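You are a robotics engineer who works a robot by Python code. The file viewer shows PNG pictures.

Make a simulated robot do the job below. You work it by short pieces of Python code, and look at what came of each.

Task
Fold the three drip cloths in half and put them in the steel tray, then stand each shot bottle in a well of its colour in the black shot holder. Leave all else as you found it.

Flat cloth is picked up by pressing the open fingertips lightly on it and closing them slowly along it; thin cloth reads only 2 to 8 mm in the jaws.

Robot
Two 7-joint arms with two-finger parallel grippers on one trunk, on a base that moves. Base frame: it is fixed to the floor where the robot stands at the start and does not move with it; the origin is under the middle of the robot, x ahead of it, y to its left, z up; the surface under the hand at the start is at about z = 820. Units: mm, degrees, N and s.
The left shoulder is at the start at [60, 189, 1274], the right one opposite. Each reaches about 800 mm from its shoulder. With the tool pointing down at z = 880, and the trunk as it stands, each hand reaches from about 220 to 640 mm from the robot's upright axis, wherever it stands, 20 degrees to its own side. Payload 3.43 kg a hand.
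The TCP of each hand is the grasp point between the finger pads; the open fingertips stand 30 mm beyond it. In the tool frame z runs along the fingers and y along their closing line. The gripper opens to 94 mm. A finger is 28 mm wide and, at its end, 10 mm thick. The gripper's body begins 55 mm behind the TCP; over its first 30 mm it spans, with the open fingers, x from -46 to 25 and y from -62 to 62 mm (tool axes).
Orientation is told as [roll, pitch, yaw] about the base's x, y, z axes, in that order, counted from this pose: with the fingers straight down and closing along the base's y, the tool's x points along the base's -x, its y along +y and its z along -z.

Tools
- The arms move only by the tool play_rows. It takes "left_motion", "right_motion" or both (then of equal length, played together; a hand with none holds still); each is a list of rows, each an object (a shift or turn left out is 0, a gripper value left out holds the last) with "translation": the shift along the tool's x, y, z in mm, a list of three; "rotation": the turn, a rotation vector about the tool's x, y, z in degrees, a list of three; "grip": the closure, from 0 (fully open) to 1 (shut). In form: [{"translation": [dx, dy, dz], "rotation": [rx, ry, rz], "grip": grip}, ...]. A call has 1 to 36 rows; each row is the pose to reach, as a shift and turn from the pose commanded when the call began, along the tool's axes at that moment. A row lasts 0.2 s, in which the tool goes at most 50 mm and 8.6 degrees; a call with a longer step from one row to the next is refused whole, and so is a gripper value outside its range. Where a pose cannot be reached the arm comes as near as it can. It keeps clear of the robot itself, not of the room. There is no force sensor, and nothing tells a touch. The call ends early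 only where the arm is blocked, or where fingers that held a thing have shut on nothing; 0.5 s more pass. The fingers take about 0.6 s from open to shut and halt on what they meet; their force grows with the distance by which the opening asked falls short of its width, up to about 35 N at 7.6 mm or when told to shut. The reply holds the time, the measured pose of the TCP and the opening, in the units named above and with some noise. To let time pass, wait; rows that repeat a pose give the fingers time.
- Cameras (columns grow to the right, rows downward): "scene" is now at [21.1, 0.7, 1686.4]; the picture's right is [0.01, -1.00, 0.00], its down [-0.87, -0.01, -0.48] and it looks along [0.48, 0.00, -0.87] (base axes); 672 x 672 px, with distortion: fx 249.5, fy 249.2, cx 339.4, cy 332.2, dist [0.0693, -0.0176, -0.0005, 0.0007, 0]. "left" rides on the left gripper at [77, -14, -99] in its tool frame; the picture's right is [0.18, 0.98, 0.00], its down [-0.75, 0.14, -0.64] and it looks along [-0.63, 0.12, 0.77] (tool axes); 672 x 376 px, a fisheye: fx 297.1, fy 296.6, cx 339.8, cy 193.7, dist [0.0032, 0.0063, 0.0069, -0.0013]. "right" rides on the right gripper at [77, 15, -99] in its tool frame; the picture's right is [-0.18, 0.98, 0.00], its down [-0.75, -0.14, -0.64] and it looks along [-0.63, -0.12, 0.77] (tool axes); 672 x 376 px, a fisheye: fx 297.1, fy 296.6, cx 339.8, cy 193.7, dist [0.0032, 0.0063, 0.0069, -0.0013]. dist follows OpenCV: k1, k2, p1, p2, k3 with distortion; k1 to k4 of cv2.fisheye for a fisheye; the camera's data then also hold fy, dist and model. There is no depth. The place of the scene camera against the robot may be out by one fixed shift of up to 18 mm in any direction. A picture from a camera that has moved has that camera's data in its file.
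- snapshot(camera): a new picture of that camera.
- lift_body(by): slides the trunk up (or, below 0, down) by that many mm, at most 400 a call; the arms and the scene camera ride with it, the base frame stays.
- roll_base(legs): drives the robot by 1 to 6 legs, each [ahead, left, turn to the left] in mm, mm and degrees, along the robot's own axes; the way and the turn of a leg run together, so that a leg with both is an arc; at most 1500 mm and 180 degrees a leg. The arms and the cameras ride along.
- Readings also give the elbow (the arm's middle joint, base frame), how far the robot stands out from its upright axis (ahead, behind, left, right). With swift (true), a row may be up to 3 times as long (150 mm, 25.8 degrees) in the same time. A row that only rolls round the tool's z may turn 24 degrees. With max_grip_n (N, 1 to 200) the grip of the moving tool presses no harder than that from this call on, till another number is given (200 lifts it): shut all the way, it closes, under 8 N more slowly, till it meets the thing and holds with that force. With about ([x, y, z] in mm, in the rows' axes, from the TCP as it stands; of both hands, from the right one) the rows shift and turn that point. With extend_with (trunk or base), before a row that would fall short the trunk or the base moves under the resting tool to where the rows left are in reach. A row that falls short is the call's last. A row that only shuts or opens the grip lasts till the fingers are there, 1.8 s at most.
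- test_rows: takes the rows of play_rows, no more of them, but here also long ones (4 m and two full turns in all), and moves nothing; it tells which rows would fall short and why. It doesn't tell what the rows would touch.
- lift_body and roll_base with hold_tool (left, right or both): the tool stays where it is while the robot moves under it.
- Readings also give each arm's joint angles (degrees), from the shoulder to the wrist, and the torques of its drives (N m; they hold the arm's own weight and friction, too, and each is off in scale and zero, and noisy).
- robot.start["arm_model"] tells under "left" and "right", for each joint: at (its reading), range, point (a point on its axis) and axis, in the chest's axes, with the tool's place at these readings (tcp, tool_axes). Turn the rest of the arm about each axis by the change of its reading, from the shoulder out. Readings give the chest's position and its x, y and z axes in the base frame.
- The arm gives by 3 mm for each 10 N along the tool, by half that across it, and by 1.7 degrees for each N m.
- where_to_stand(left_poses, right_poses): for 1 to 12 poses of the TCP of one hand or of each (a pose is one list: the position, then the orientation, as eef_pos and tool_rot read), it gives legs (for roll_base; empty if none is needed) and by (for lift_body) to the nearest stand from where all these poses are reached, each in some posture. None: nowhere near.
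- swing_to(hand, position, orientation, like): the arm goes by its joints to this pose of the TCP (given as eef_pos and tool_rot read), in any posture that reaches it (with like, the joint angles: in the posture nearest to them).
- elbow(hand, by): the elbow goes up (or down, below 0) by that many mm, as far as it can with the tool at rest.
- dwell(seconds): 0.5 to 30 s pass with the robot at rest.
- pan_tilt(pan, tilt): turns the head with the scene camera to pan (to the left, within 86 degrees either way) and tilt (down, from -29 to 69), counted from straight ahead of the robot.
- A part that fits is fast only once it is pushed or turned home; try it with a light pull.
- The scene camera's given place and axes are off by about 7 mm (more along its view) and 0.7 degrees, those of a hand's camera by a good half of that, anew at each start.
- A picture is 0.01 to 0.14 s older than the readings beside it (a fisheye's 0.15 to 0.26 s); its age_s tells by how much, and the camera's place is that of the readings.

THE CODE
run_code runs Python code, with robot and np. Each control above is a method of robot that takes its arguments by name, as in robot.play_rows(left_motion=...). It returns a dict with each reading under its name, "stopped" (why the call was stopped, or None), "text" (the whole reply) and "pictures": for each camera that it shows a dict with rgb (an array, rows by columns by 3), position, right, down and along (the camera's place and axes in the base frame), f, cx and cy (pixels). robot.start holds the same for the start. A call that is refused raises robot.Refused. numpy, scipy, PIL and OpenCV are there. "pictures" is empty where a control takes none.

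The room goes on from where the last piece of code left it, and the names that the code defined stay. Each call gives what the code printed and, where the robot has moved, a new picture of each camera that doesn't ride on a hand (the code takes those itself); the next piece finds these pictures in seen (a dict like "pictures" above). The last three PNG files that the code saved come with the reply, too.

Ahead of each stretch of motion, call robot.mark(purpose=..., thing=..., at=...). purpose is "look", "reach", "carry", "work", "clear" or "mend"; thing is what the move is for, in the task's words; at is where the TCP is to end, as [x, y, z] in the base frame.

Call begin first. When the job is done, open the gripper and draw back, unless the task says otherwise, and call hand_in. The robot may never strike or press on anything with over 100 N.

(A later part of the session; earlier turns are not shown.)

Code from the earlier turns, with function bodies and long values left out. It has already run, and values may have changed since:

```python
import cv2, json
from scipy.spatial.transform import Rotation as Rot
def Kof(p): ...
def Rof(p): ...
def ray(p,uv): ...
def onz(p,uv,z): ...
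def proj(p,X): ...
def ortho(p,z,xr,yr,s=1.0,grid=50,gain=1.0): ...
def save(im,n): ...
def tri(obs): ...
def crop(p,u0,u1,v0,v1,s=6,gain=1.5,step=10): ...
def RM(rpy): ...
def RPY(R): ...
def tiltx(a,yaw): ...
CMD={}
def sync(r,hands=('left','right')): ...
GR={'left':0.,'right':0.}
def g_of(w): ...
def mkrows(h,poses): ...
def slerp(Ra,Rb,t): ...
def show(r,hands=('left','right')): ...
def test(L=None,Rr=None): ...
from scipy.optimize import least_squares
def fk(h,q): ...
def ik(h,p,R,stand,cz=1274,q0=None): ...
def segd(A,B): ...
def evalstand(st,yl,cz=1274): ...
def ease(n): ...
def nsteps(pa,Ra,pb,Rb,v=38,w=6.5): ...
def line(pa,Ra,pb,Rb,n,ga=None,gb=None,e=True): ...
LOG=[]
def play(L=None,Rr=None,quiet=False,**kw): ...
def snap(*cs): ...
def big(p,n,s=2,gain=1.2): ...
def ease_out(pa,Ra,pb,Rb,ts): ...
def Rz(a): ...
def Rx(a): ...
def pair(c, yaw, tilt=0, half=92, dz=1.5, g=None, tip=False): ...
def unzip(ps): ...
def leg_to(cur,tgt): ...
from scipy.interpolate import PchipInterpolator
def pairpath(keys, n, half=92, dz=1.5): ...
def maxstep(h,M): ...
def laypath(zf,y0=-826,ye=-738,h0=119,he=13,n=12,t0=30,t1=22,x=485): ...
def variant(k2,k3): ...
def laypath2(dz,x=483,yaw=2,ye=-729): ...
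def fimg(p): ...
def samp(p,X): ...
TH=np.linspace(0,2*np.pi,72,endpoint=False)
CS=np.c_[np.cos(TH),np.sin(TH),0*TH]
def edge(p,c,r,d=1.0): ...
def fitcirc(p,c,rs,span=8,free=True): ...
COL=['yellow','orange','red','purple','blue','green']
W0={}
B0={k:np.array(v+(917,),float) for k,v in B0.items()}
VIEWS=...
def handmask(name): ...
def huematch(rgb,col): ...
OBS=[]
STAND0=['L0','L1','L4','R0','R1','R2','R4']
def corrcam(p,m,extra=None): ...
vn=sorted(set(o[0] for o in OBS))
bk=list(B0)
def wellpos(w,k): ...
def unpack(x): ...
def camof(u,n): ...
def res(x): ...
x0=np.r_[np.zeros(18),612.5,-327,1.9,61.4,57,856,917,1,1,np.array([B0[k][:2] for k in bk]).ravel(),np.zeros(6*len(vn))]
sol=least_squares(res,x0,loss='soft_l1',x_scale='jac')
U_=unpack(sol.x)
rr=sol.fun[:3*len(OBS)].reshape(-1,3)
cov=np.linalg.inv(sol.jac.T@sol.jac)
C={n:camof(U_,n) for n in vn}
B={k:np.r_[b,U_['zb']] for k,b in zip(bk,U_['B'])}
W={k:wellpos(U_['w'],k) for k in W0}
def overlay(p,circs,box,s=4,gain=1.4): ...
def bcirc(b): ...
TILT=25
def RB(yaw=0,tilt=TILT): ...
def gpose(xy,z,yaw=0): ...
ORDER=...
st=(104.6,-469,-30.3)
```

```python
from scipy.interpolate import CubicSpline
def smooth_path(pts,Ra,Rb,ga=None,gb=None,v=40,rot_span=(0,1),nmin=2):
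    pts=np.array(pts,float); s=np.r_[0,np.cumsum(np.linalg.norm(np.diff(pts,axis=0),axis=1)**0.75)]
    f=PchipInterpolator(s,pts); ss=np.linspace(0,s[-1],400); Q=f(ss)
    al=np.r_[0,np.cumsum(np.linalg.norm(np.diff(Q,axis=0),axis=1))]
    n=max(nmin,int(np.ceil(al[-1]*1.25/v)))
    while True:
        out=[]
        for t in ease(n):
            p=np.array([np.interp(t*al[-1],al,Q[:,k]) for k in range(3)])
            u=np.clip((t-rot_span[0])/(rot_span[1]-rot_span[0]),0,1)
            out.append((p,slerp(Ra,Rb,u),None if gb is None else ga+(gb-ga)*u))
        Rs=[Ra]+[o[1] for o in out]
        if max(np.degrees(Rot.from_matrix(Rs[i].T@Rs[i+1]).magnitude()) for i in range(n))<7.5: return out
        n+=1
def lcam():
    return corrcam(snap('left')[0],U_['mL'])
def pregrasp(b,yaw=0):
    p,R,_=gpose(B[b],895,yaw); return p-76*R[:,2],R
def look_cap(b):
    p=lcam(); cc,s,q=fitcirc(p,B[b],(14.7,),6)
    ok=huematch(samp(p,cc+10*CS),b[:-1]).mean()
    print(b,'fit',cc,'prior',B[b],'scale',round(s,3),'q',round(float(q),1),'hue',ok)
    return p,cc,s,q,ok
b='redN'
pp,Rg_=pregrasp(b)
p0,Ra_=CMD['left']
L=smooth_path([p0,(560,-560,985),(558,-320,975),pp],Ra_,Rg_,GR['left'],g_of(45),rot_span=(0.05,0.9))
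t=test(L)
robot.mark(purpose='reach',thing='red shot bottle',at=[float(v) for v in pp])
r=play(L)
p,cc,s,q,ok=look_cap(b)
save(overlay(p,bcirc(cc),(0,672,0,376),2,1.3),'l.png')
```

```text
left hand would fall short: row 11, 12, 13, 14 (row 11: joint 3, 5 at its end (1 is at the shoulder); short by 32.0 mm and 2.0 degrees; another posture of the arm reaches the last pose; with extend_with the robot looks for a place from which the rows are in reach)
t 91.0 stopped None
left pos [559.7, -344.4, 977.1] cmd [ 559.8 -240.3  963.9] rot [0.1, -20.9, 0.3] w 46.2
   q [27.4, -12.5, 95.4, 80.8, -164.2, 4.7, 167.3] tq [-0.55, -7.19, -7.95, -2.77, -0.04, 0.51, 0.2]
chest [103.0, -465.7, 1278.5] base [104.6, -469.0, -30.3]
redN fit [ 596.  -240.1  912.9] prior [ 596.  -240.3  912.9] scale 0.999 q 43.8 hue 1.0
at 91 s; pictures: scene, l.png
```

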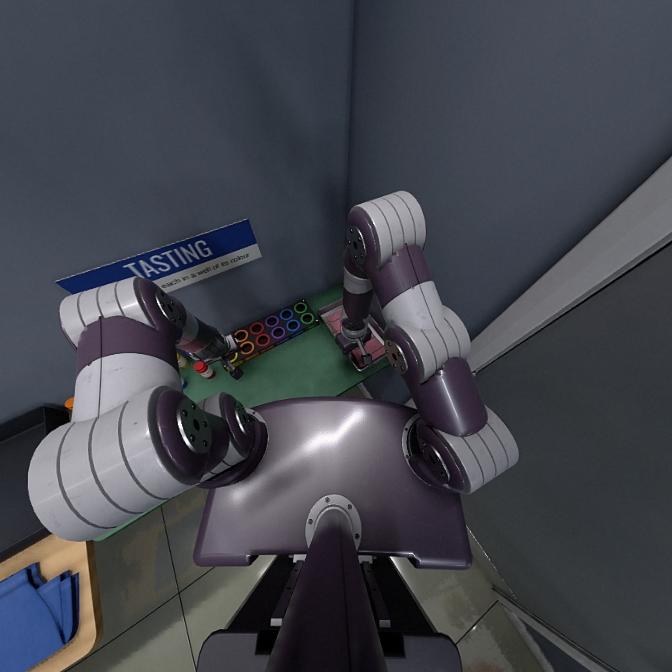

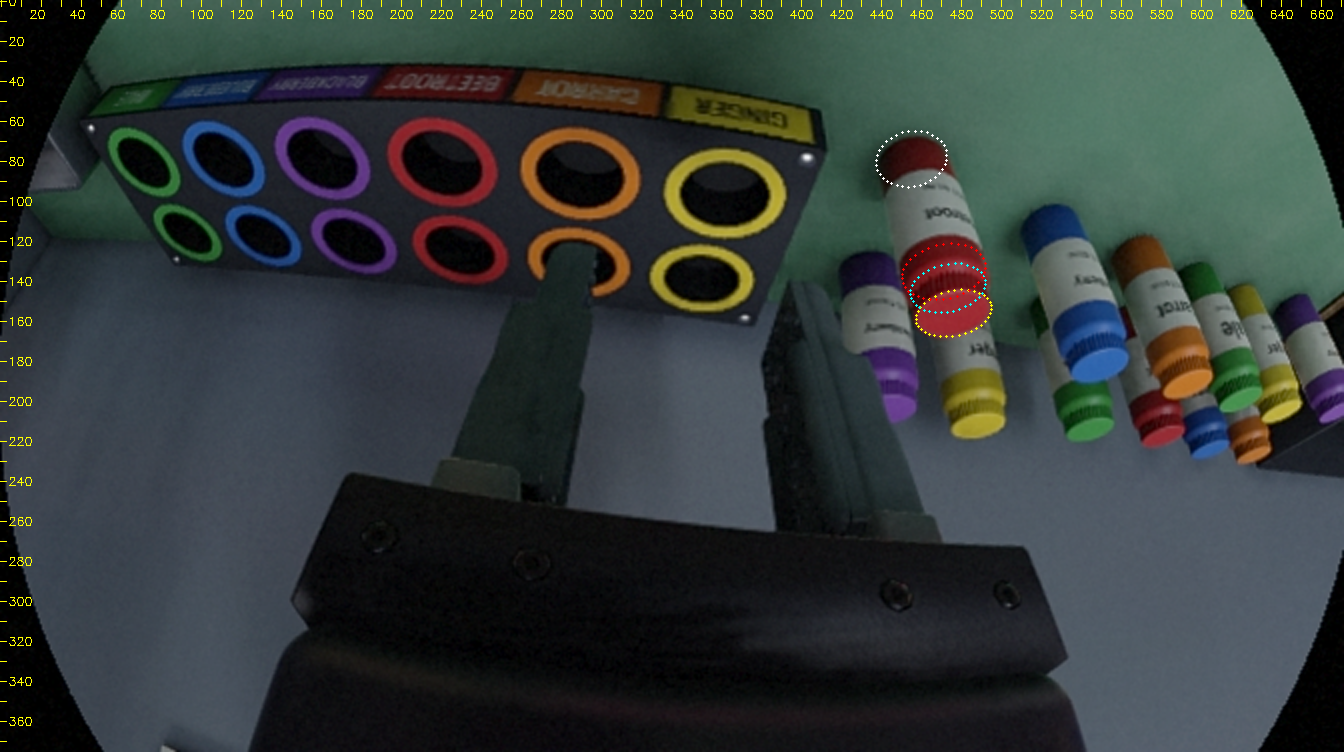

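```python
sync(r,['left']); print(r['text'][-600:]); GR['left']=g_of(46)
TILT=30
def RB(yaw=0): return RM([0,-TILT,yaw])
def gpose(xy,z,yaw=0):
    return np.r_[np.array(xy[:2])-5*np.array([np.cos(np.radians(yaw)),np.sin(np.radians(yaw))]),z],RB(yaw),None
def pregrasp(b,yaw=0):
    p,R,_=gpose(B[b],895,yaw); return p+[-32,0,68],R
def world_fk(q,r):
    A=np.array(r['chest axes']).T; o=np.array(r['chest position'])
    p,R,pts=fk('left',q); return A@p+o,A@R,pts@A.T+o
qa=np.array(r['left_joint angles'])
pp,Rg_=pregrasp('redN')
for seed in ([50,25,45,110,-15,-35,0],[50,10,65,100,-15,-35,0]):
    qb,e,_=ik('left',pp,Rg_,st,1278.5,seed); print(qb.round(),e)
    for t in np.linspace(0,1,9):
        p,R,pts=world_fk(qa+(qb-qa)*t,r)
        tips=np.array([p+R@np.array([sx*14,sy*38,30]) for sx in(-1,1) for sy in(-1,1)]); cam=p+R@np.array([77,-14,-99])
        print('  ',p.round(),RPY(R).round(),'tip zmin',tips[:,2].min().round(),'xmax',tips[:,0].max().round(),'cam',cam.round())
```

```text
79.7, -686.8, 972.9]
right_tool_rot: [-3.1, 0.0, 2.1]
right_gripper_width: 46.2
right_joint angles: [-27.3, 58.9, -13.1, 131.8, -55.9, 3.8, 50.7]
right_joint torques: [-0.85, -11.77, -6.05, -1.2, 0.07, 0.05, 0.06]
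right_elbow: [331.1, -673.0, 1447.1]
left joints allow a turn about the tool's z of: [340.0, -10.0]
trunk travel left (down, up): [-850.0, 140.0]
robot x, y, heading: [104.6, -469.0, -30.3]
stands out: [400.0, 260.0, 380.0, 280.0]
chest position: [103.0, -465.7, 1278.5]
chest axes: [[0.8632, -0.5049, -0.0013], [0.5049, 0.8632, -0.0008], [0.0015, 0.0, 1.0]]
head pan, tilt: [0.4, 60.9]
[ 56.  29.  50. 111. -20. -39.  -7.] 0.0006102622989049048
   [ 558. -344.  978.] [  0. -21.   0.] tip zmin 944.0 xmax 582.0 cam [ 451. -358. 1043.]
   [ 528. -331.  967.] [ -0. -12.  -0.] tip zmin 934.0 xmax 548.0 cam [ 432. -344. 1047.]
   [ 505. -332.  961.] [-5. -6. -0.] tip zmin 927.0 xmax 523.0 cam [ 418. -337. 1052.]
   [ 494. -339.  960.] [-11.  -4.  -1.] tip zmin 923.0 xmax 511.0 cam [ 411. -333. 1055.]
   [ 498. -345.  962.] [-17.  -6.  -0.] tip zmin 921.0 xmax 516.0 cam [ 411. -330. 1053.]
   [ 513. -342.  965.] [-20. -11.   1.] tip zmin 922.0 xmax 534.0 cam [ 418. -323. 1045.]
   [ 534. -323.  966.] [-19. -19.   3.] tip zmin 923.0 xmax 559.0 cam [ 428. -309. 1034.]
   [ 550. -286.  965.] [-12. -26.   3.] tip zmin 925.0 xmax 578.0 cam [ 437. -285. 1021.]
   [ 554. -235.  962.] [ -0. -30.  -0.] tip zmin 929.0 xmax 581.0 cam [ 438. -249. 1010.]
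[ 56.  17.  67.  99. -23. -33.  -3.] 0.0007786039438376005
   [ 558. -344.  978.] [  0. -21.   0.] tip zmin 944.0 xmax 582.0 cam [ 451. -358. 1043.]
   [ 533. -329.  967.] [  0. -14.   0.] tip zmin 934.0 xmax 554.0 cam [ 435. -344. 1045.]
   [ 513. -326.  960.] [-3. -9. -0.] tip zmin 927.0 xmax 532.0 cam [ 422. -335. 1047.]
   [ 503. -330.  958.] [-8. -7. -0.] tip zmin 921.0 xmax 521.0 cam [ 415. -329. 1048.]
   [ 505. -333.  958.] [-13.  -8.  -0.] tip zmin 919.0 xmax 524.0 cam [ 414. -324. 1046.]
   [ 516. -328.  960.] [-16. -13.   1.] tip zmin 918.0 xmax 538.0 cam [ 419. -316. 1039.]
   [ 533. -312.  962.] [-15. -19.   2.] tip zmin 920.0 xmax 558.0 cam [ 427. -303. 1030.]
   [ 549. -280.  963.] [-10. -26.   2.] tip zmin 924.0 xmax 576.0 cam [ 436. -281. 1019.]
   [ 554. -235.  962.] [ -0. -30.  -0.] tip zmin 929.0 xmax 581.0 cam [ 438. -249. 1010.]
at 91 s; pictures: none, as the robot has not moved
```

```python
robot.mark(purpose='mend',thing='red shot bottle',at=[float(v) for v in pp])
r=robot.swing_to(hand='left',position=[float(v) for v in pp],orientation=[0,-30,0],like=[56,32,45,113,-20,-39,-7])
sync(r,['left']); show(r,['left'])
b='redN'
p,cc,s,q,ok=look_cap(b)
save(overlay(p,bcirc(cc),(0,672,0,376),2,1.3),'l.png')
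```

```text
t 94.8 stopped None
left pos [558.8, -240.5, 963.0] cmd [ 558.8 -240.5  963. ] rot [0.0, -29.8, 0.1] w 46.2
   q [54.3, 31.3, 47.4, 112.5, -18.1, -40.4, -7.0] tq [-0.21, -11.73, -5.97, -0.25, 0.02, -0.75, 0.06]
chest [103.2, -464.9, 1281.0] base [104.6, -469.0, -30.3]
redN fit [ 596.  -239.1  912.9] prior [ 596.  -240.3  912.9] scale 0.994 q 42.4 hue 1.0
at 95 s; pictures: scene, l.png
```

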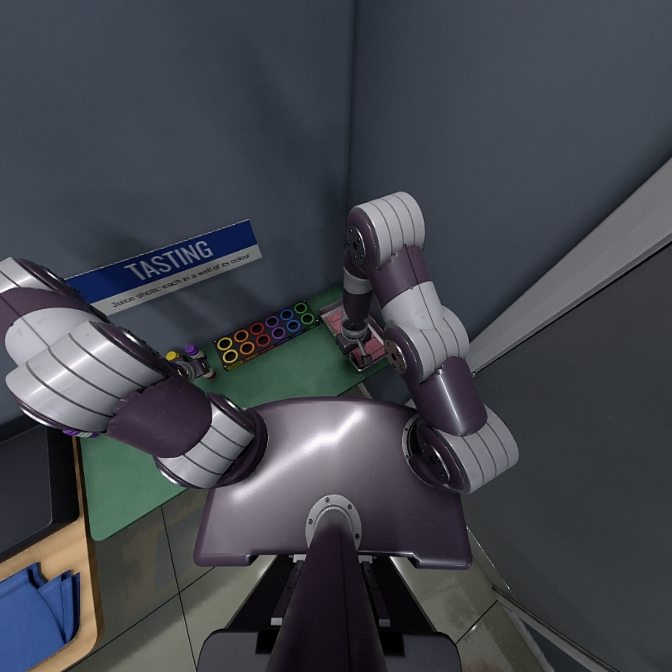

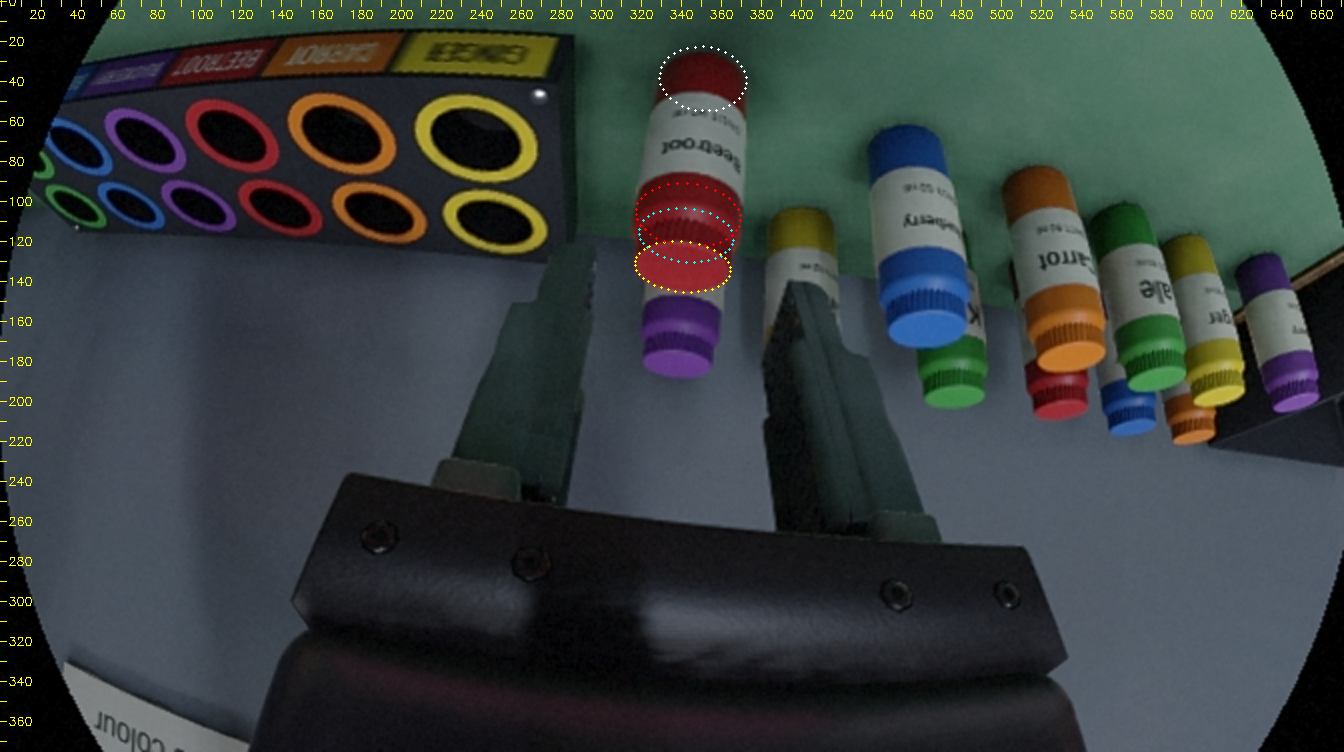

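```python
def safe_play(L,**kw):
    t=robot.test_rows(left_motion=mkrows('left',L))
    if 'every row' not in t['text']: raise RuntimeError(t['text'])
    r=play(L,**kw)
    e=np.linalg.norm(np.array(r['left_eef_pos'])-CMD['left'][0])
    if r['stopped'] or e>6: raise RuntimeError('off by %.1f: %s'%(e,r['text']))
    return r
def in_tool(r,X): return RM(r['left_tool_rot']).T@(np.array(X)-np.array(r['left_eef_pos']))
B[b]=cc
pg,Rg_,_=gpose(cc,895)
p0,Ra_=CMD['left']
L=line(p0,Ra_,pg,Rg_,5)
robot.mark(purpose='reach',thing='red shot bottle',at=[float(v) for v in pg])
r=safe_play(L+[(pg,Rg_,1.0)],max_grip_n=12)
p=lcam()
save(overlay(p,bcirc(cc),(0,672,0,376),2,1.3),'l.png')
```

```text
t 97.4 stopped None
left pos [591.2, -238.7, 895.2] cmd [ 591.  -239.1  895. ] rot [-0.2, -30.3, 0.2] w 36.7
   q [52.0, 46.6, 47.1, 97.0, -16.9, -40.4, -5.8] tq [-0.25, -12.52, -5.02, -1.08, -0.07, -0.55, 0.11]
chest [103.5, -465.0, 1281.0] base [104.6, -469.0, -30.3]
at 97 s; pictures: scene, l.png
```

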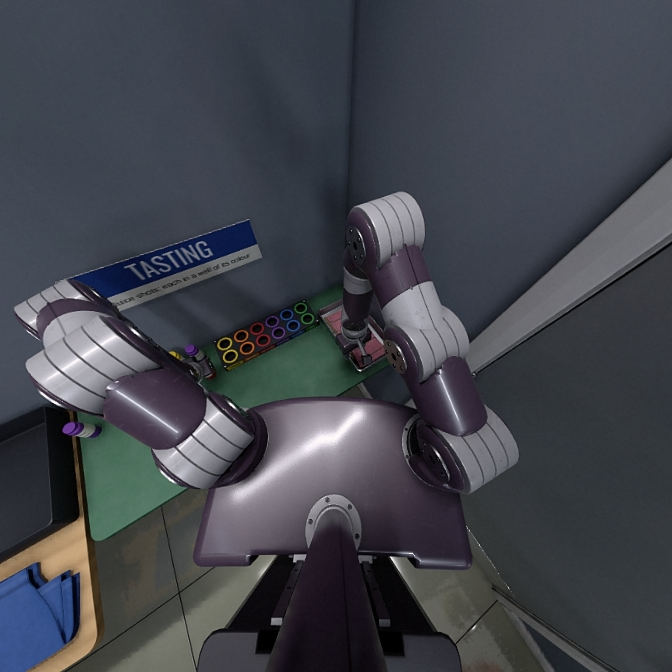

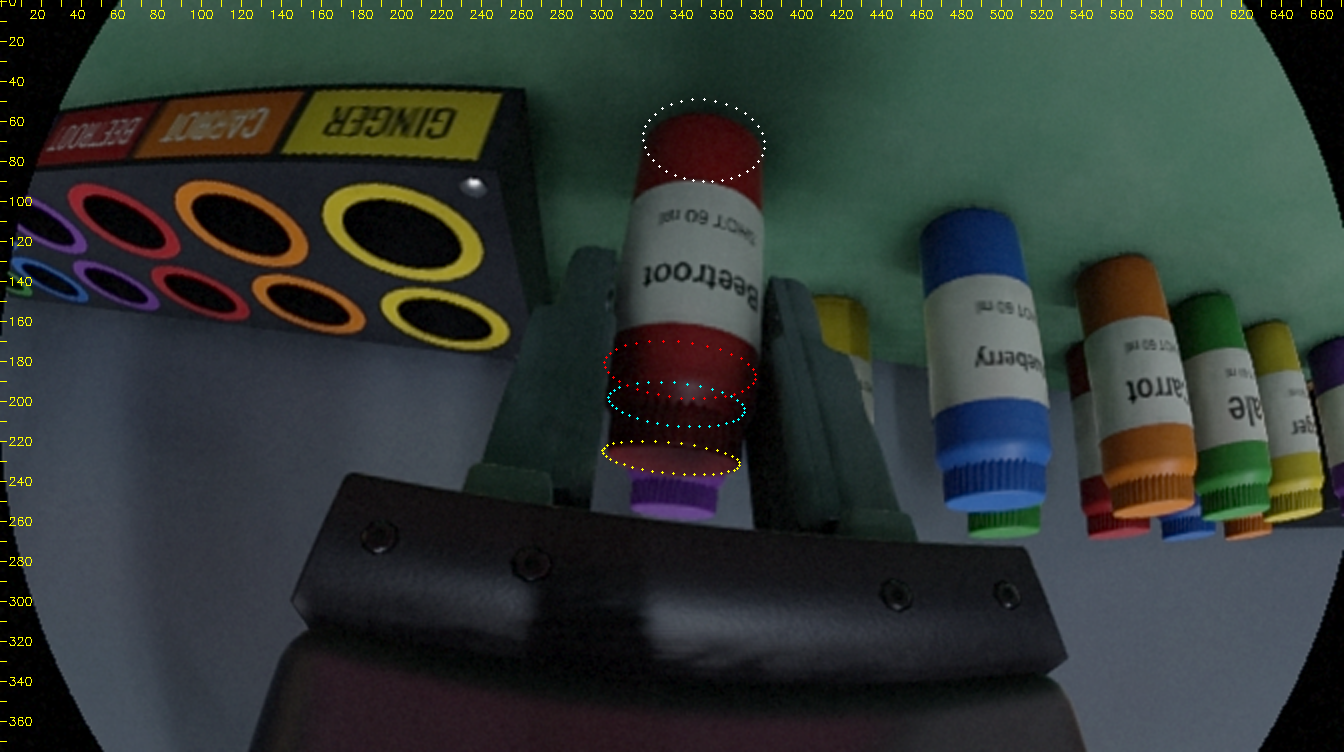

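```python
p=lcam(); Pheld=p
def sidecut(p,c,zr,hw=30,s=6):
    c=np.array(c,float); d=c[:2]-p['position'][:2]; d/=np.linalg.norm(d); n=np.array([-d[1],d[0],0])
    zs=np.arange(zr[1],zr[0],-1/s); us=np.arange(hw,-hw,-1/s)
    Z,Uu=np.meshgrid(zs,us,indexing='ij'); X=np.c_[np.full(Z.size,c[0]),np.full(Z.size,c[1]),Z.ravel()]+Uu.ravel()[:,None]*n
    uv=proj(p,X).reshape(Z.shape+(2,)).astype(np.float32)
    im=cv2.remap(p['rgb'],uv[...,0],uv[...,1],cv2.INTER_CUBIC); im=np.ascontiguousarray((255*(im/255.)**(1/1.7)).astype(np.uint8))
    for u in (-17,17,0):
        col=int(round((hw-u)*s)); im[::6,col]=(255,255,0)
    for z in range(int(zr[0]//10+1)*10,int(zr[1]),10): cv2.putText(im,str(z),(0,int((zr[1]-z)*s)+4),0,0.4,(0,255,255),1)
    return im
save(np.hstack([sidecut(p,B['redN'],(795,925)),sidecut(p,B['blueN'],(795,925)),sidecut(p,B['orangeN'],(795,925))]),'a.png')
im=ortho(p,853.5,(580,710),(-420,-290),7,0,1.6)
for k in ('yellowN','yellowF','orangeN','orangeF'):
    for rad in (18.8,25.5):
        for a in (W[k]+rad*CS): cv2.circle(im,(int(round((-290-a[1])*7)),int(round((710-a[0])*7))),1,(0,255,255),-1)
save(im,'b.png')
```

```text
at 97 s; pictures: a.png, b.png
```

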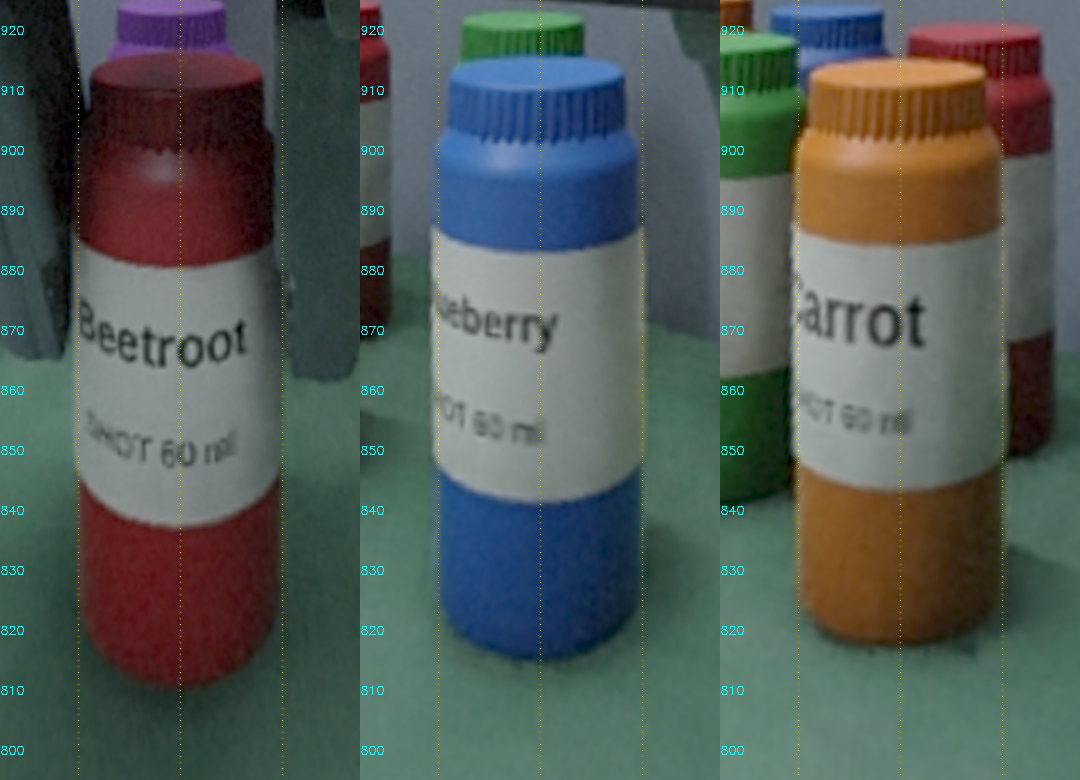

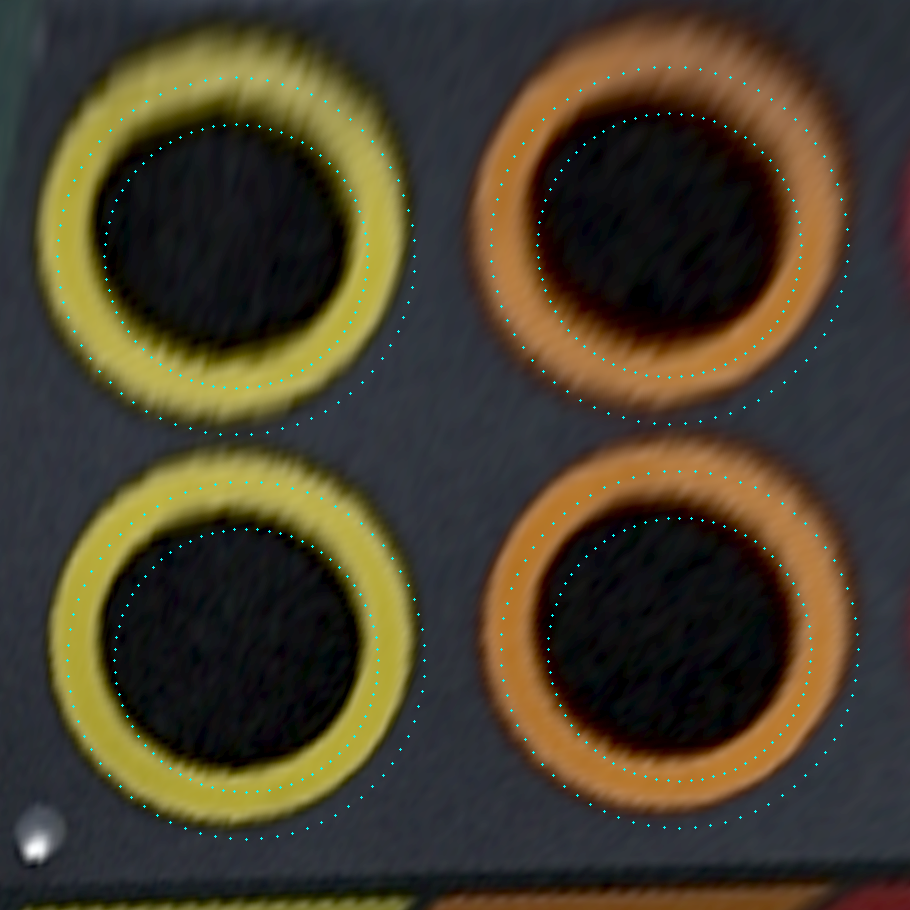

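```python
MASKL=handmask('L')
def fit_holder(p,keys=None,d0=(0,0,1.5),zprior=2.0,verbose=True):
    d=np.array(d0,float); T=1.5; cam=p['position']
    def model(k,ang,outer,d,T):
        c=W[k]+d; v=c[:2]-cam[:2]; dist=np.linalg.norm(v); v=v/dist
        u=np.c_[np.cos(ang),np.sin(ang)]; e=(T/2)*np.abs(u@v)*dist/(cam[2]-c[2])
        return c,u,np.where(outer,25.6+e,18.9-e)
    for it,span in enumerate((5,2.5,1.5)):
        obs=[]
        for k in (keys or W):
            if np.linalg.norm(W[k][:2]-cam[:2])>235: continue
            for outer in (True,False):
                c,u,rad=model(k,TH,np.full(72,outer),d,T)
                offs=np.arange(-span-1,span+1.01,0.25)
                X=np.concatenate([c[:2]+u[:,None,:]*(rad[:,None]+offs)[...,None],np.full((72,len(offs),1),c[2])],-1)
                uv=proj(p,X.reshape(-1,3)).reshape(72,-1,2); col=samp(p,X.reshape(-1,3)).reshape(72,-1,3)
                chroma=col.max(-1)-col.min(-1)
                for i in range(72):
                    a=uv[i]
                    if a.min()<2 or a[:,0].max()>669 or a[:,1].max()>373 or MASKL[a[:,1].astype(int),a[:,0].astype(int)].any(): continue
                    lum=col[i].sum(-1); g=(lum[:-4]-lum[4:])*(1 if outer else -1); j=int(np.argmax(g))
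                    if j==0 or j==len(g)-1 or g[j]<12: continue
                    jin=max(0,j+2-9) if outer else min(len(offs)-1,j+2+9); jout=min(len(offs)-1,j+2+9) if outer else max(0,j+2-9)
                    if not huematch(col[i,jin][None],k[:-1])[0] or chroma[i,jout]>0.55*chroma[i,jin]: continue
                    sub=0.5*(g[j-1]-g[j+1])/(g[j-1]-2*g[j]+g[j+1]-1e-9)
                    obs.append((k,outer,ray(p,a[j+2]+(a[j+3]-a[j+2])*sub)[0]))
        D=np.array([o[2] for o in obs]); Cc=np.array([W[o[0]] for o in obs]); O=np.array([o[1] for o in obs])
        def f(x):
            c=Cc+x[:3]; X=cam+D*((c[:,2]-cam[2])/D[:,2])[:,None]; w=(X-c)[:,:2]; rr=np.linalg.norm(w,axis=1)
            v=c[:,:2]-cam[:2]; dist=np.linalg.norm(v,axis=1); cs=np.abs((w*v).sum(1))/rr/dist
            e=(x[3]/2)*cs*dist/(cam[2]-c[:,2])
            return np.r_[(rr-np.where(O,25.6+x[4]+e,18.9+x[5]-e))/0.4,(x[2]-d0[2])/zprior*3,(x[3]-1.5)*2,x[4]*6,x[5]*6]
        s=least_squares(f,np.r_[d,T,0,0],loss='cauchy'); d=s.x[:3];T=s.x[3]
    rs=0.4*np.median(np.abs(s.fun[:-4]))
    if verbose: print('holder shift',np.round(s.x,2).tolist(),'n',len(obs),'rings',len(set(o[0] for o in obs)),'res',round(rs,2))
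    return d,len(obs),rs
for nm,pp_ in (('held',Pheld),('L5',C['L5']),('Lk',C['Lk']),('L6',C['L6']),('Le',C['Le'])):
    print(nm,end=' '); fit_holder(pp_)
ims=[]
for z in (824,827,830):
    im=ortho(C['L5'],z,(590,680),(-610,-470),4,0,2.4)
    for k in ('blueN','purpleN'):
        for a in (W[k]+19*CS)[::2]: cv2.circle(im,(int(round((-470-a[1])*4)),int(round((680-a[0])*4))),1,(0,255,255),-1)
    ims.append(im)
save(np.hstack(ims),'a.png')
```

```text
held holder shift [2.73, 2.47, 0.23, 0.18, -0.07, 0.3] n 428 rings 3 res 0.18
L5 holder shift [-0.08, -0.05, 0.23, -0.04, -0.14, -0.02] n 382 rings 5 res 0.2
Lk holder shift [0.12, -0.1, 0.12, 0.17, -0.23, 0.18] n 442 rings 5 res 0.18
L6 holder shift [-0.26, -0.42, 0.51, 0.02, -0.17, 0.18] n 199 rings 2 res 0.12
Le holder shift [0.04, -0.05, 0.12, 0.16, -0.2, 0.14] n 445 rings 4 res 0.15
at 97 s; pictures: a.png
```

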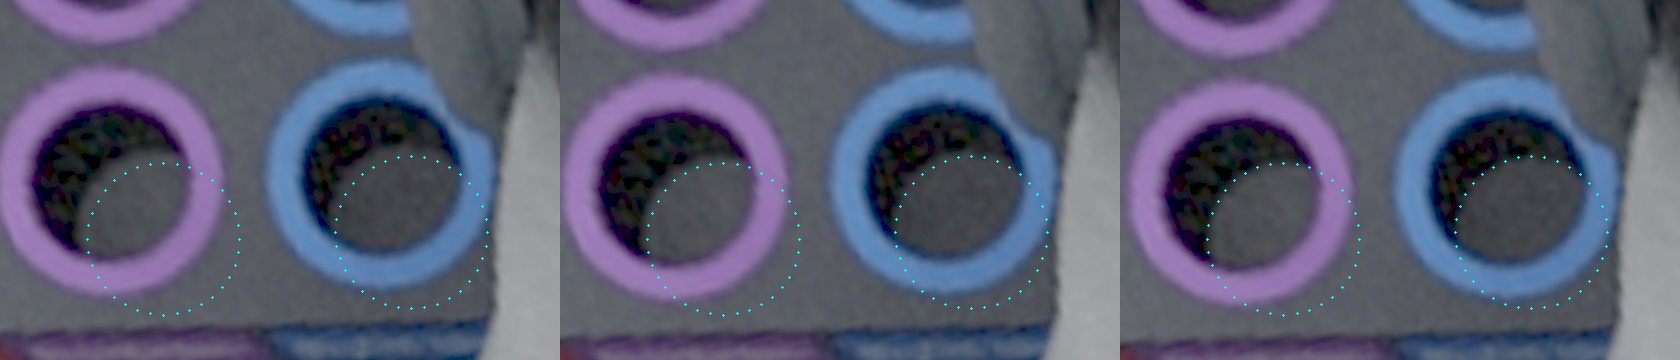

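```python
def carry_path(pg,Rg,tgt,lane_x,ztr=952):
    pts=[pg,pg+[0,0,28]]
    dy=tgt[1]-pg[1]; sg=np.sign(dy)
    pts+=[(lane_x,pg[1]+sg*min(30,abs(dy)*0.2),ztr-3)]
    if abs(dy)>120: pts+=[(lane_x,tgt[1]-sg*45,ztr)]
    pts+=[((lane_x+2*tgt[0])/3,tgt[1]-sg*4,ztr-3),tgt]
    return smooth_path(pts,Rg,Rg,v=44)
HS=np.array([2.7,2.5,0.2])
w='redF'
off=np.array(r['left_eef_pos'])-np.r_[B[b][:2],822]     # TCP minus the bottle's foot
off=CMD['left'][0]-np.r_[B[b][:2],822]
tgt=np.r_[(W[w]+HS)[:2],864]+off
L=carry_path(*CMD['left'],tgt,598)
print([l[0].round().tolist() for l in L])
robot.mark(purpose='carry',thing='red shot bottle',at=[float(v) for v in tgt])
r=safe_play(L)
p=lcam(); d,n_,rs=fit_holder(p,d0=HS)
foot=np.array(r['left_eef_pos'])-off; print('foot',foot,'well',W[w]+d)
def bcirc2(f):
    x,y,z=f
    return [((x,y,z+90.9),14.7,(255,255,0)),((x,y,z+64),17.4,(0,255,255)),((x,y,z+25),17.4,(255,0,0)),((x,y,z+4),17,(255,255,255))]
save(overlay(p,bcirc2(foot)+[(W[k]+d,18.9,(0,255,0)) for k in W],(100,600,0,280),3,1.5),'l.png')
save(overlay(Pheld,bcirc2(np.r_[B[b][:2],822]),(100,600,0,280),3,1.5),'a.png')
```

```text
[[591.0, -239.0, 917.0], [595.0, -252.0, 942.0], [598.0, -287.0, 950.0], [598.0, -327.0, 951.0], [598.0, -368.0, 952.0], [600.0, -408.0, 952.0], [627.0, -432.0, 951.0], [655.0, -443.0, 947.0], [674.0, -445.0, 937.0]]
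t 99.8 stopped None
left pos [673.8, -445.2, 937.6] cmd [ 674.2 -445.   937. ] rot [-0.2, -30.0, -0.1] w 36.0
   q [11.3, 45.3, 36.6, 91.7, 23.0, -24.2, -4.6] tq [0.12, -14.95, -7.15, -2.97, -0.14, -0.79, 0.14]
chest [103.5, -466.1, 1281.1] base [104.6, -469.0, -30.3]
holder shift [1.74, 1.04, 0.55, 0.09, -0.13, 0.29] n 973 rings 10 res 0.21
foot [ 678.8 -445.2  864.6] well [ 678.3 -446.4  854.1]
at 100 s; pictures: scene, l.png, a.png
```

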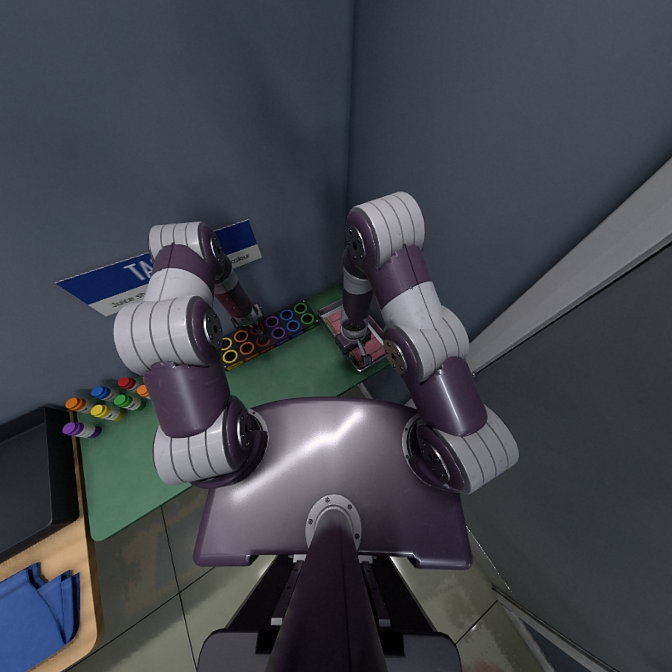

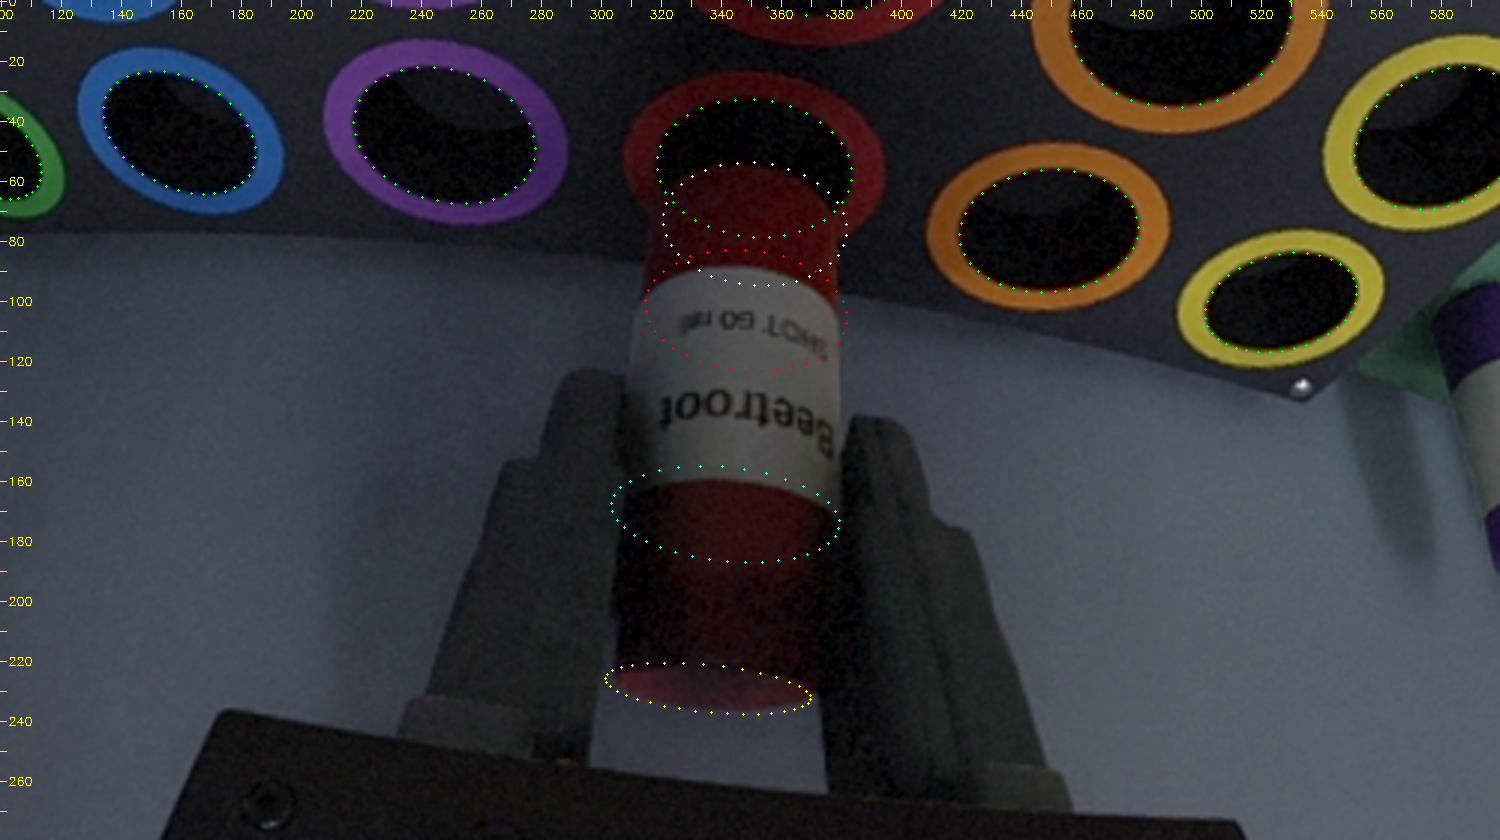

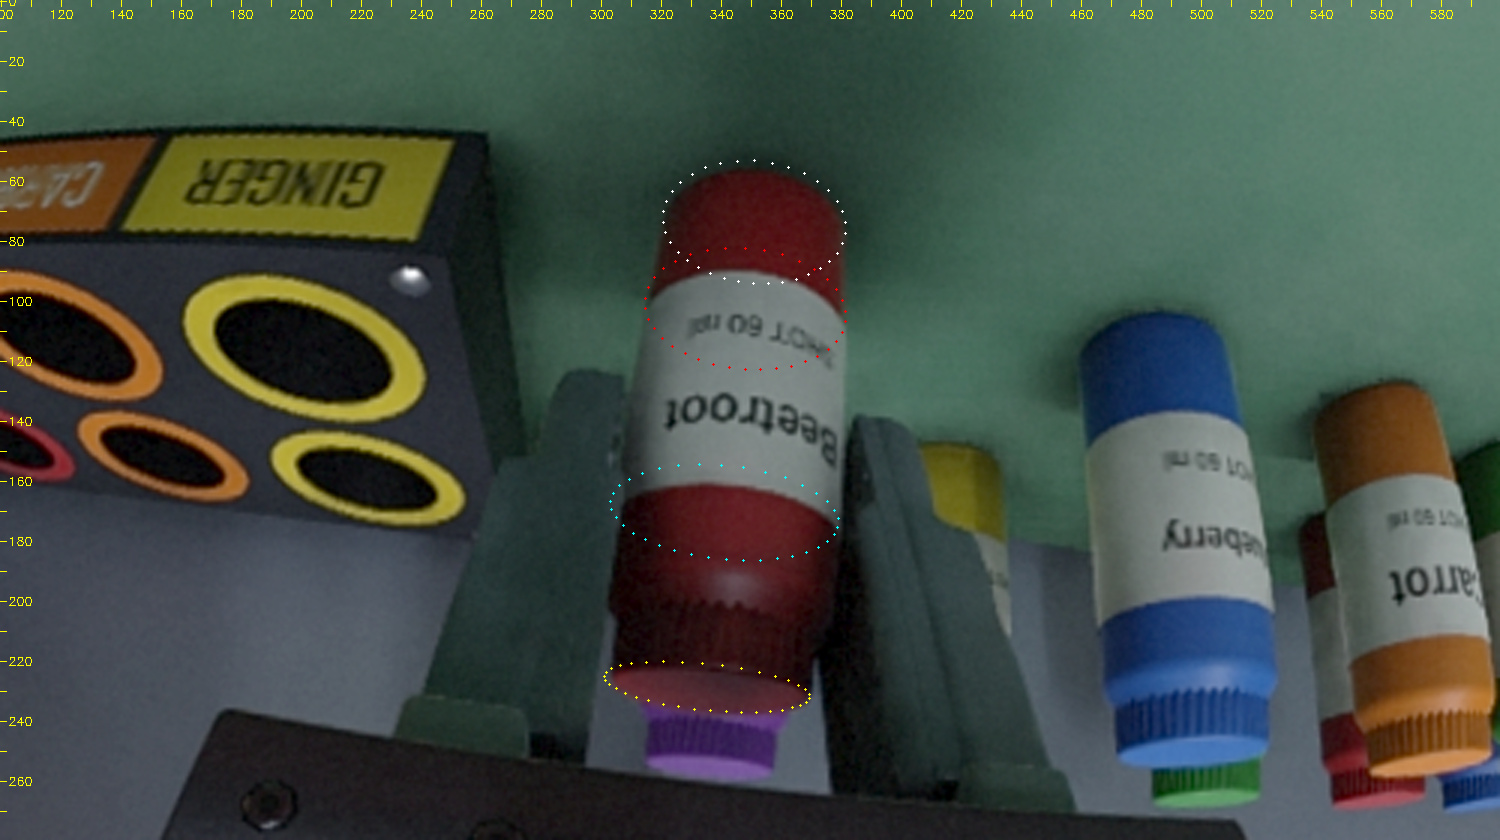

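```python
def label_pts(p,foot,H=(28.7,66.5),R_=17.4):
    cam=p['position']; foot=np.array(foot,float); v=cam[:2]-foot[:2]; a0=np.arctan2(v[1],v[0]); arcs=[];sil=[]
    offs=np.arange(-5,5.01,0.2)
    for li,h in enumerate(H):
        for a in a0+np.radians(np.arange(-50,51,5)):
            X=np.c_[np.full(len(offs),foot[0]+R_*np.cos(a)),np.full(len(offs),foot[1]+R_*np.sin(a)),foot[2]+h+offs]
            m=samp(p,X).min(-1); g=(m[4:]-m[:-4])*(1 if li==0 else -1); j=int(np.argmax(g))
            if 0<j<len(g)-1 and g[j]>4:
                wv=np.clip(g[max(0,j-3):j+4],0,None)**2; jj=(np.arange(max(0,j-3),min(len(g),j+4))*wv).sum()/wv.sum()
                arcs.append((li,ray(p,proj(p,X[0]+[0,0,(jj+2)*0.2]))[0]))
    n=np.array([-v[1],v[0],0])/np.linalg.norm(v); offs=np.arange(-3.6,3.61,0.2)
    for h in np.arange(30,39,1.):
        for sg in (1,-1):
            X=foot+[0,0,h]+sg*(R_+offs)[:,None]*n
            col=samp(p,X); g=np.linalg.norm(col[4:]-col[:-4],axis=1); j=int(np.argmax(g))
            if 0<j<len(g)-1 and g[j]>4: sil.append((sg,h,ray(p,proj(p,X[j+2]))[0]))
    return arcs,sil
LH=[28.7,66.5]
def fit_bottle(p,foot,verbose=True):
    cam=p['position']; foot=np.array(foot,float); x=np.zeros(4)
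    for it in range(2):
        arcs,sil=label_pts(p,foot+[x[0],x[1],0],LH)
        def f(x):
            ax=lambda h: foot[:2]+x[:2]+x[2:4]*h/100
            out=[]
            for li,d in arcs:
                X=cam+d*(foot[2]+LH[li]-cam[2])/d[2]; out.append((np.linalg.norm(X[:2]-ax(LH[li]))-17.4)/(0.4 if li==0 else 0.7))
            for sg,h,d in sil:
                w=ax(h)-cam[:2]; u=d[:2]/np.linalg.norm(d[:2]); out.append((abs(w[0]*u[1]-w[1]*u[0])-17.4)/0.35)
            return np.r_[out,x[2:]/0.5]
        s=least_squares(f,x,loss='cauchy'); x=s.x
    out=foot+[x[0],x[1],0]
    if verbose: print('bottle foot shift',np.round(x,2).tolist(),'n',len(arcs),len(sil),'res',round(float(np.median(np.abs(s.fun))),2))
    return out,x
f0=np.r_[B['redN'][:2],822]
arcs,sil=label_pts(Pheld,f0); cam=Pheld['position']
for li in (0,1):
    hs=[]
    for l,d_ in arcs:
        if l==li:
            o=cam[:2]-f0[:2]; A_=d_[:2]@d_[:2]; B_=2*o@d_[:2]; C_=o@o-17.4**2
            if B_*B_-4*A_*C_>0: hs.append(cam[2]+d_[2]*(-B_-np.sqrt(B_*B_-4*A_*C_))/2/A_-822)
    LH[li]=float(np.median(hs)); print(li,np.round(hs,1))
print(LH)
fit_bottle(Pheld,f0)
ft,x_=fit_bottle(p,foot); print(ft,W[w]+d)
```

```text
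0 [29.9 29.7 29.7 29.8 29.7 29.7 29.9 29.9 30.  29.9 30.  30.  30.  30.1
 30.1 30.2 30.4 30.3 30.3 30.2 30.4]
1 [66.5 66.6 66.7 66.6 66.7 66.7 66.6 66.9 66.8 66.8 67.  66.9 66.8 67.1
 67.1 67.1 67.1 67.3 67.2 67.3 67.5]
[30.000966230405197, 66.87978814122005]
bottle foot shift [0.01, 0.2, -0.0, 0.29] n 42 15 res 0.2
bottle foot shift [-0.67, -2.52, -1.95, 4.36] n 37 18 res 0.49
[ 678.1 -447.7  864.6] [ 678.3 -446.4  854.1]
at 100 s; pictures: none, as the robot has not moved
```

```python
def avgcam(n=3):
    ps=[lcam() for _ in range(n)]; q=dict(ps[-1]); q['rgb']=np.mean([a['rgb'] for a in ps],0).round().astype(np.uint8); q.pop('_f',None)
    q['position']=np.mean([a['position'] for a in ps],0); R=np.mean([Rof(a) for a in ps],0); U,_,Vt=np.linalg.svd(R); q['right'],q['down'],q['along']=U@Vt
    return q
p2=avgcam(4); d,_,_=fit_holder(p2,d0=d); ft,x_=fit_bottle(p2,foot); print(ft,W[w]+d)
q_=dict(p2); q_['rgb']=np.clip(p2['rgb']*1.8,0,255).astype(np.uint8)
save(np.hstack([sidecut(q_,np.r_[(W[w]+d)[:2],0],(825,965)),sidecut(Pheld,B['redN'],(825-42.6,965-42.6))[:840]]),'a.png')
```

```text
holder shift [1.74, 1.04, 0.55, 0.12, -0.14, 0.29] n 991 rings 11 res 0.2
bottle foot shift [-0.71, -2.67, -1.87, 4.68] n 37 18 res 0.43
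[ 678.1 -447.9  864.6] [ 678.3 -446.4  854.1]
at 100 s; pictures: a.png
```

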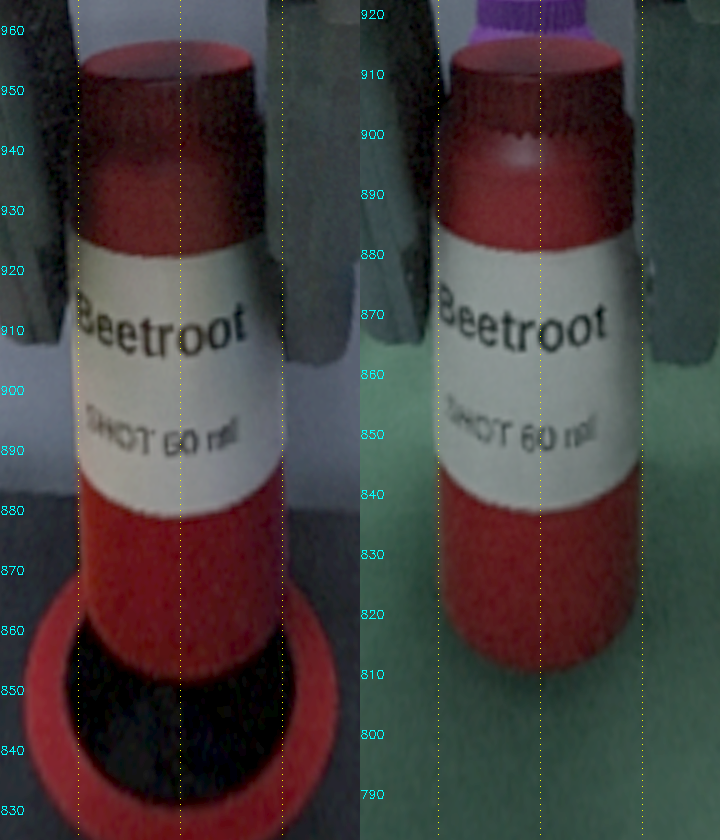

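```python
p0,Rg_=CMD['left']
pe=p0+[0.2,0.6,830-864.6]
robot.mark(purpose='carry',thing='red shot bottle',at=[float(v) for v in pe])
L=[(np.r_[pe[:2],p0[2]+(pe[2]-p0[2])*t],Rg_,None) for t in (0.18,0.42,0.68,0.88,1)]
r=safe_play(L)
p=avgcam(2); foot=np.array(r['left_eef_pos'])-off
d,_,_=fit_holder(p,d0=d); ft,x_=fit_bottle(p,foot); print(ft,W[w]+d)
big(p,'l.png',gain=1.6)
```

```text
t 101.5 stopped None
left pos [674.5, -444.3, 902.7] cmd [ 674.4 -444.4  902.4] rot [-0.2, -30.0, -0.1] w 36.0
   q [11.4, 51.6, 37.3, 86.6, 21.4, -25.8, -3.0] tq [0.18, -16.22, -6.42, -1.71, -0.19, -0.68, 0.15]
chest [103.9, -466.1, 1281.1] base [104.6, -469.0, -30.3]
holder shift [2.49, 1.03, 0.38, 0.11, -0.13, 0.34] n 1184 rings 11 res 0.18
bottle foot shift [-2.71, -2.44, 1.93, 4.21] n 37 18 res 0.43
[ 676.8 -446.7  829.7] [ 679.  -446.5  853.9]
at 102 s; pictures: scene, l.png
```

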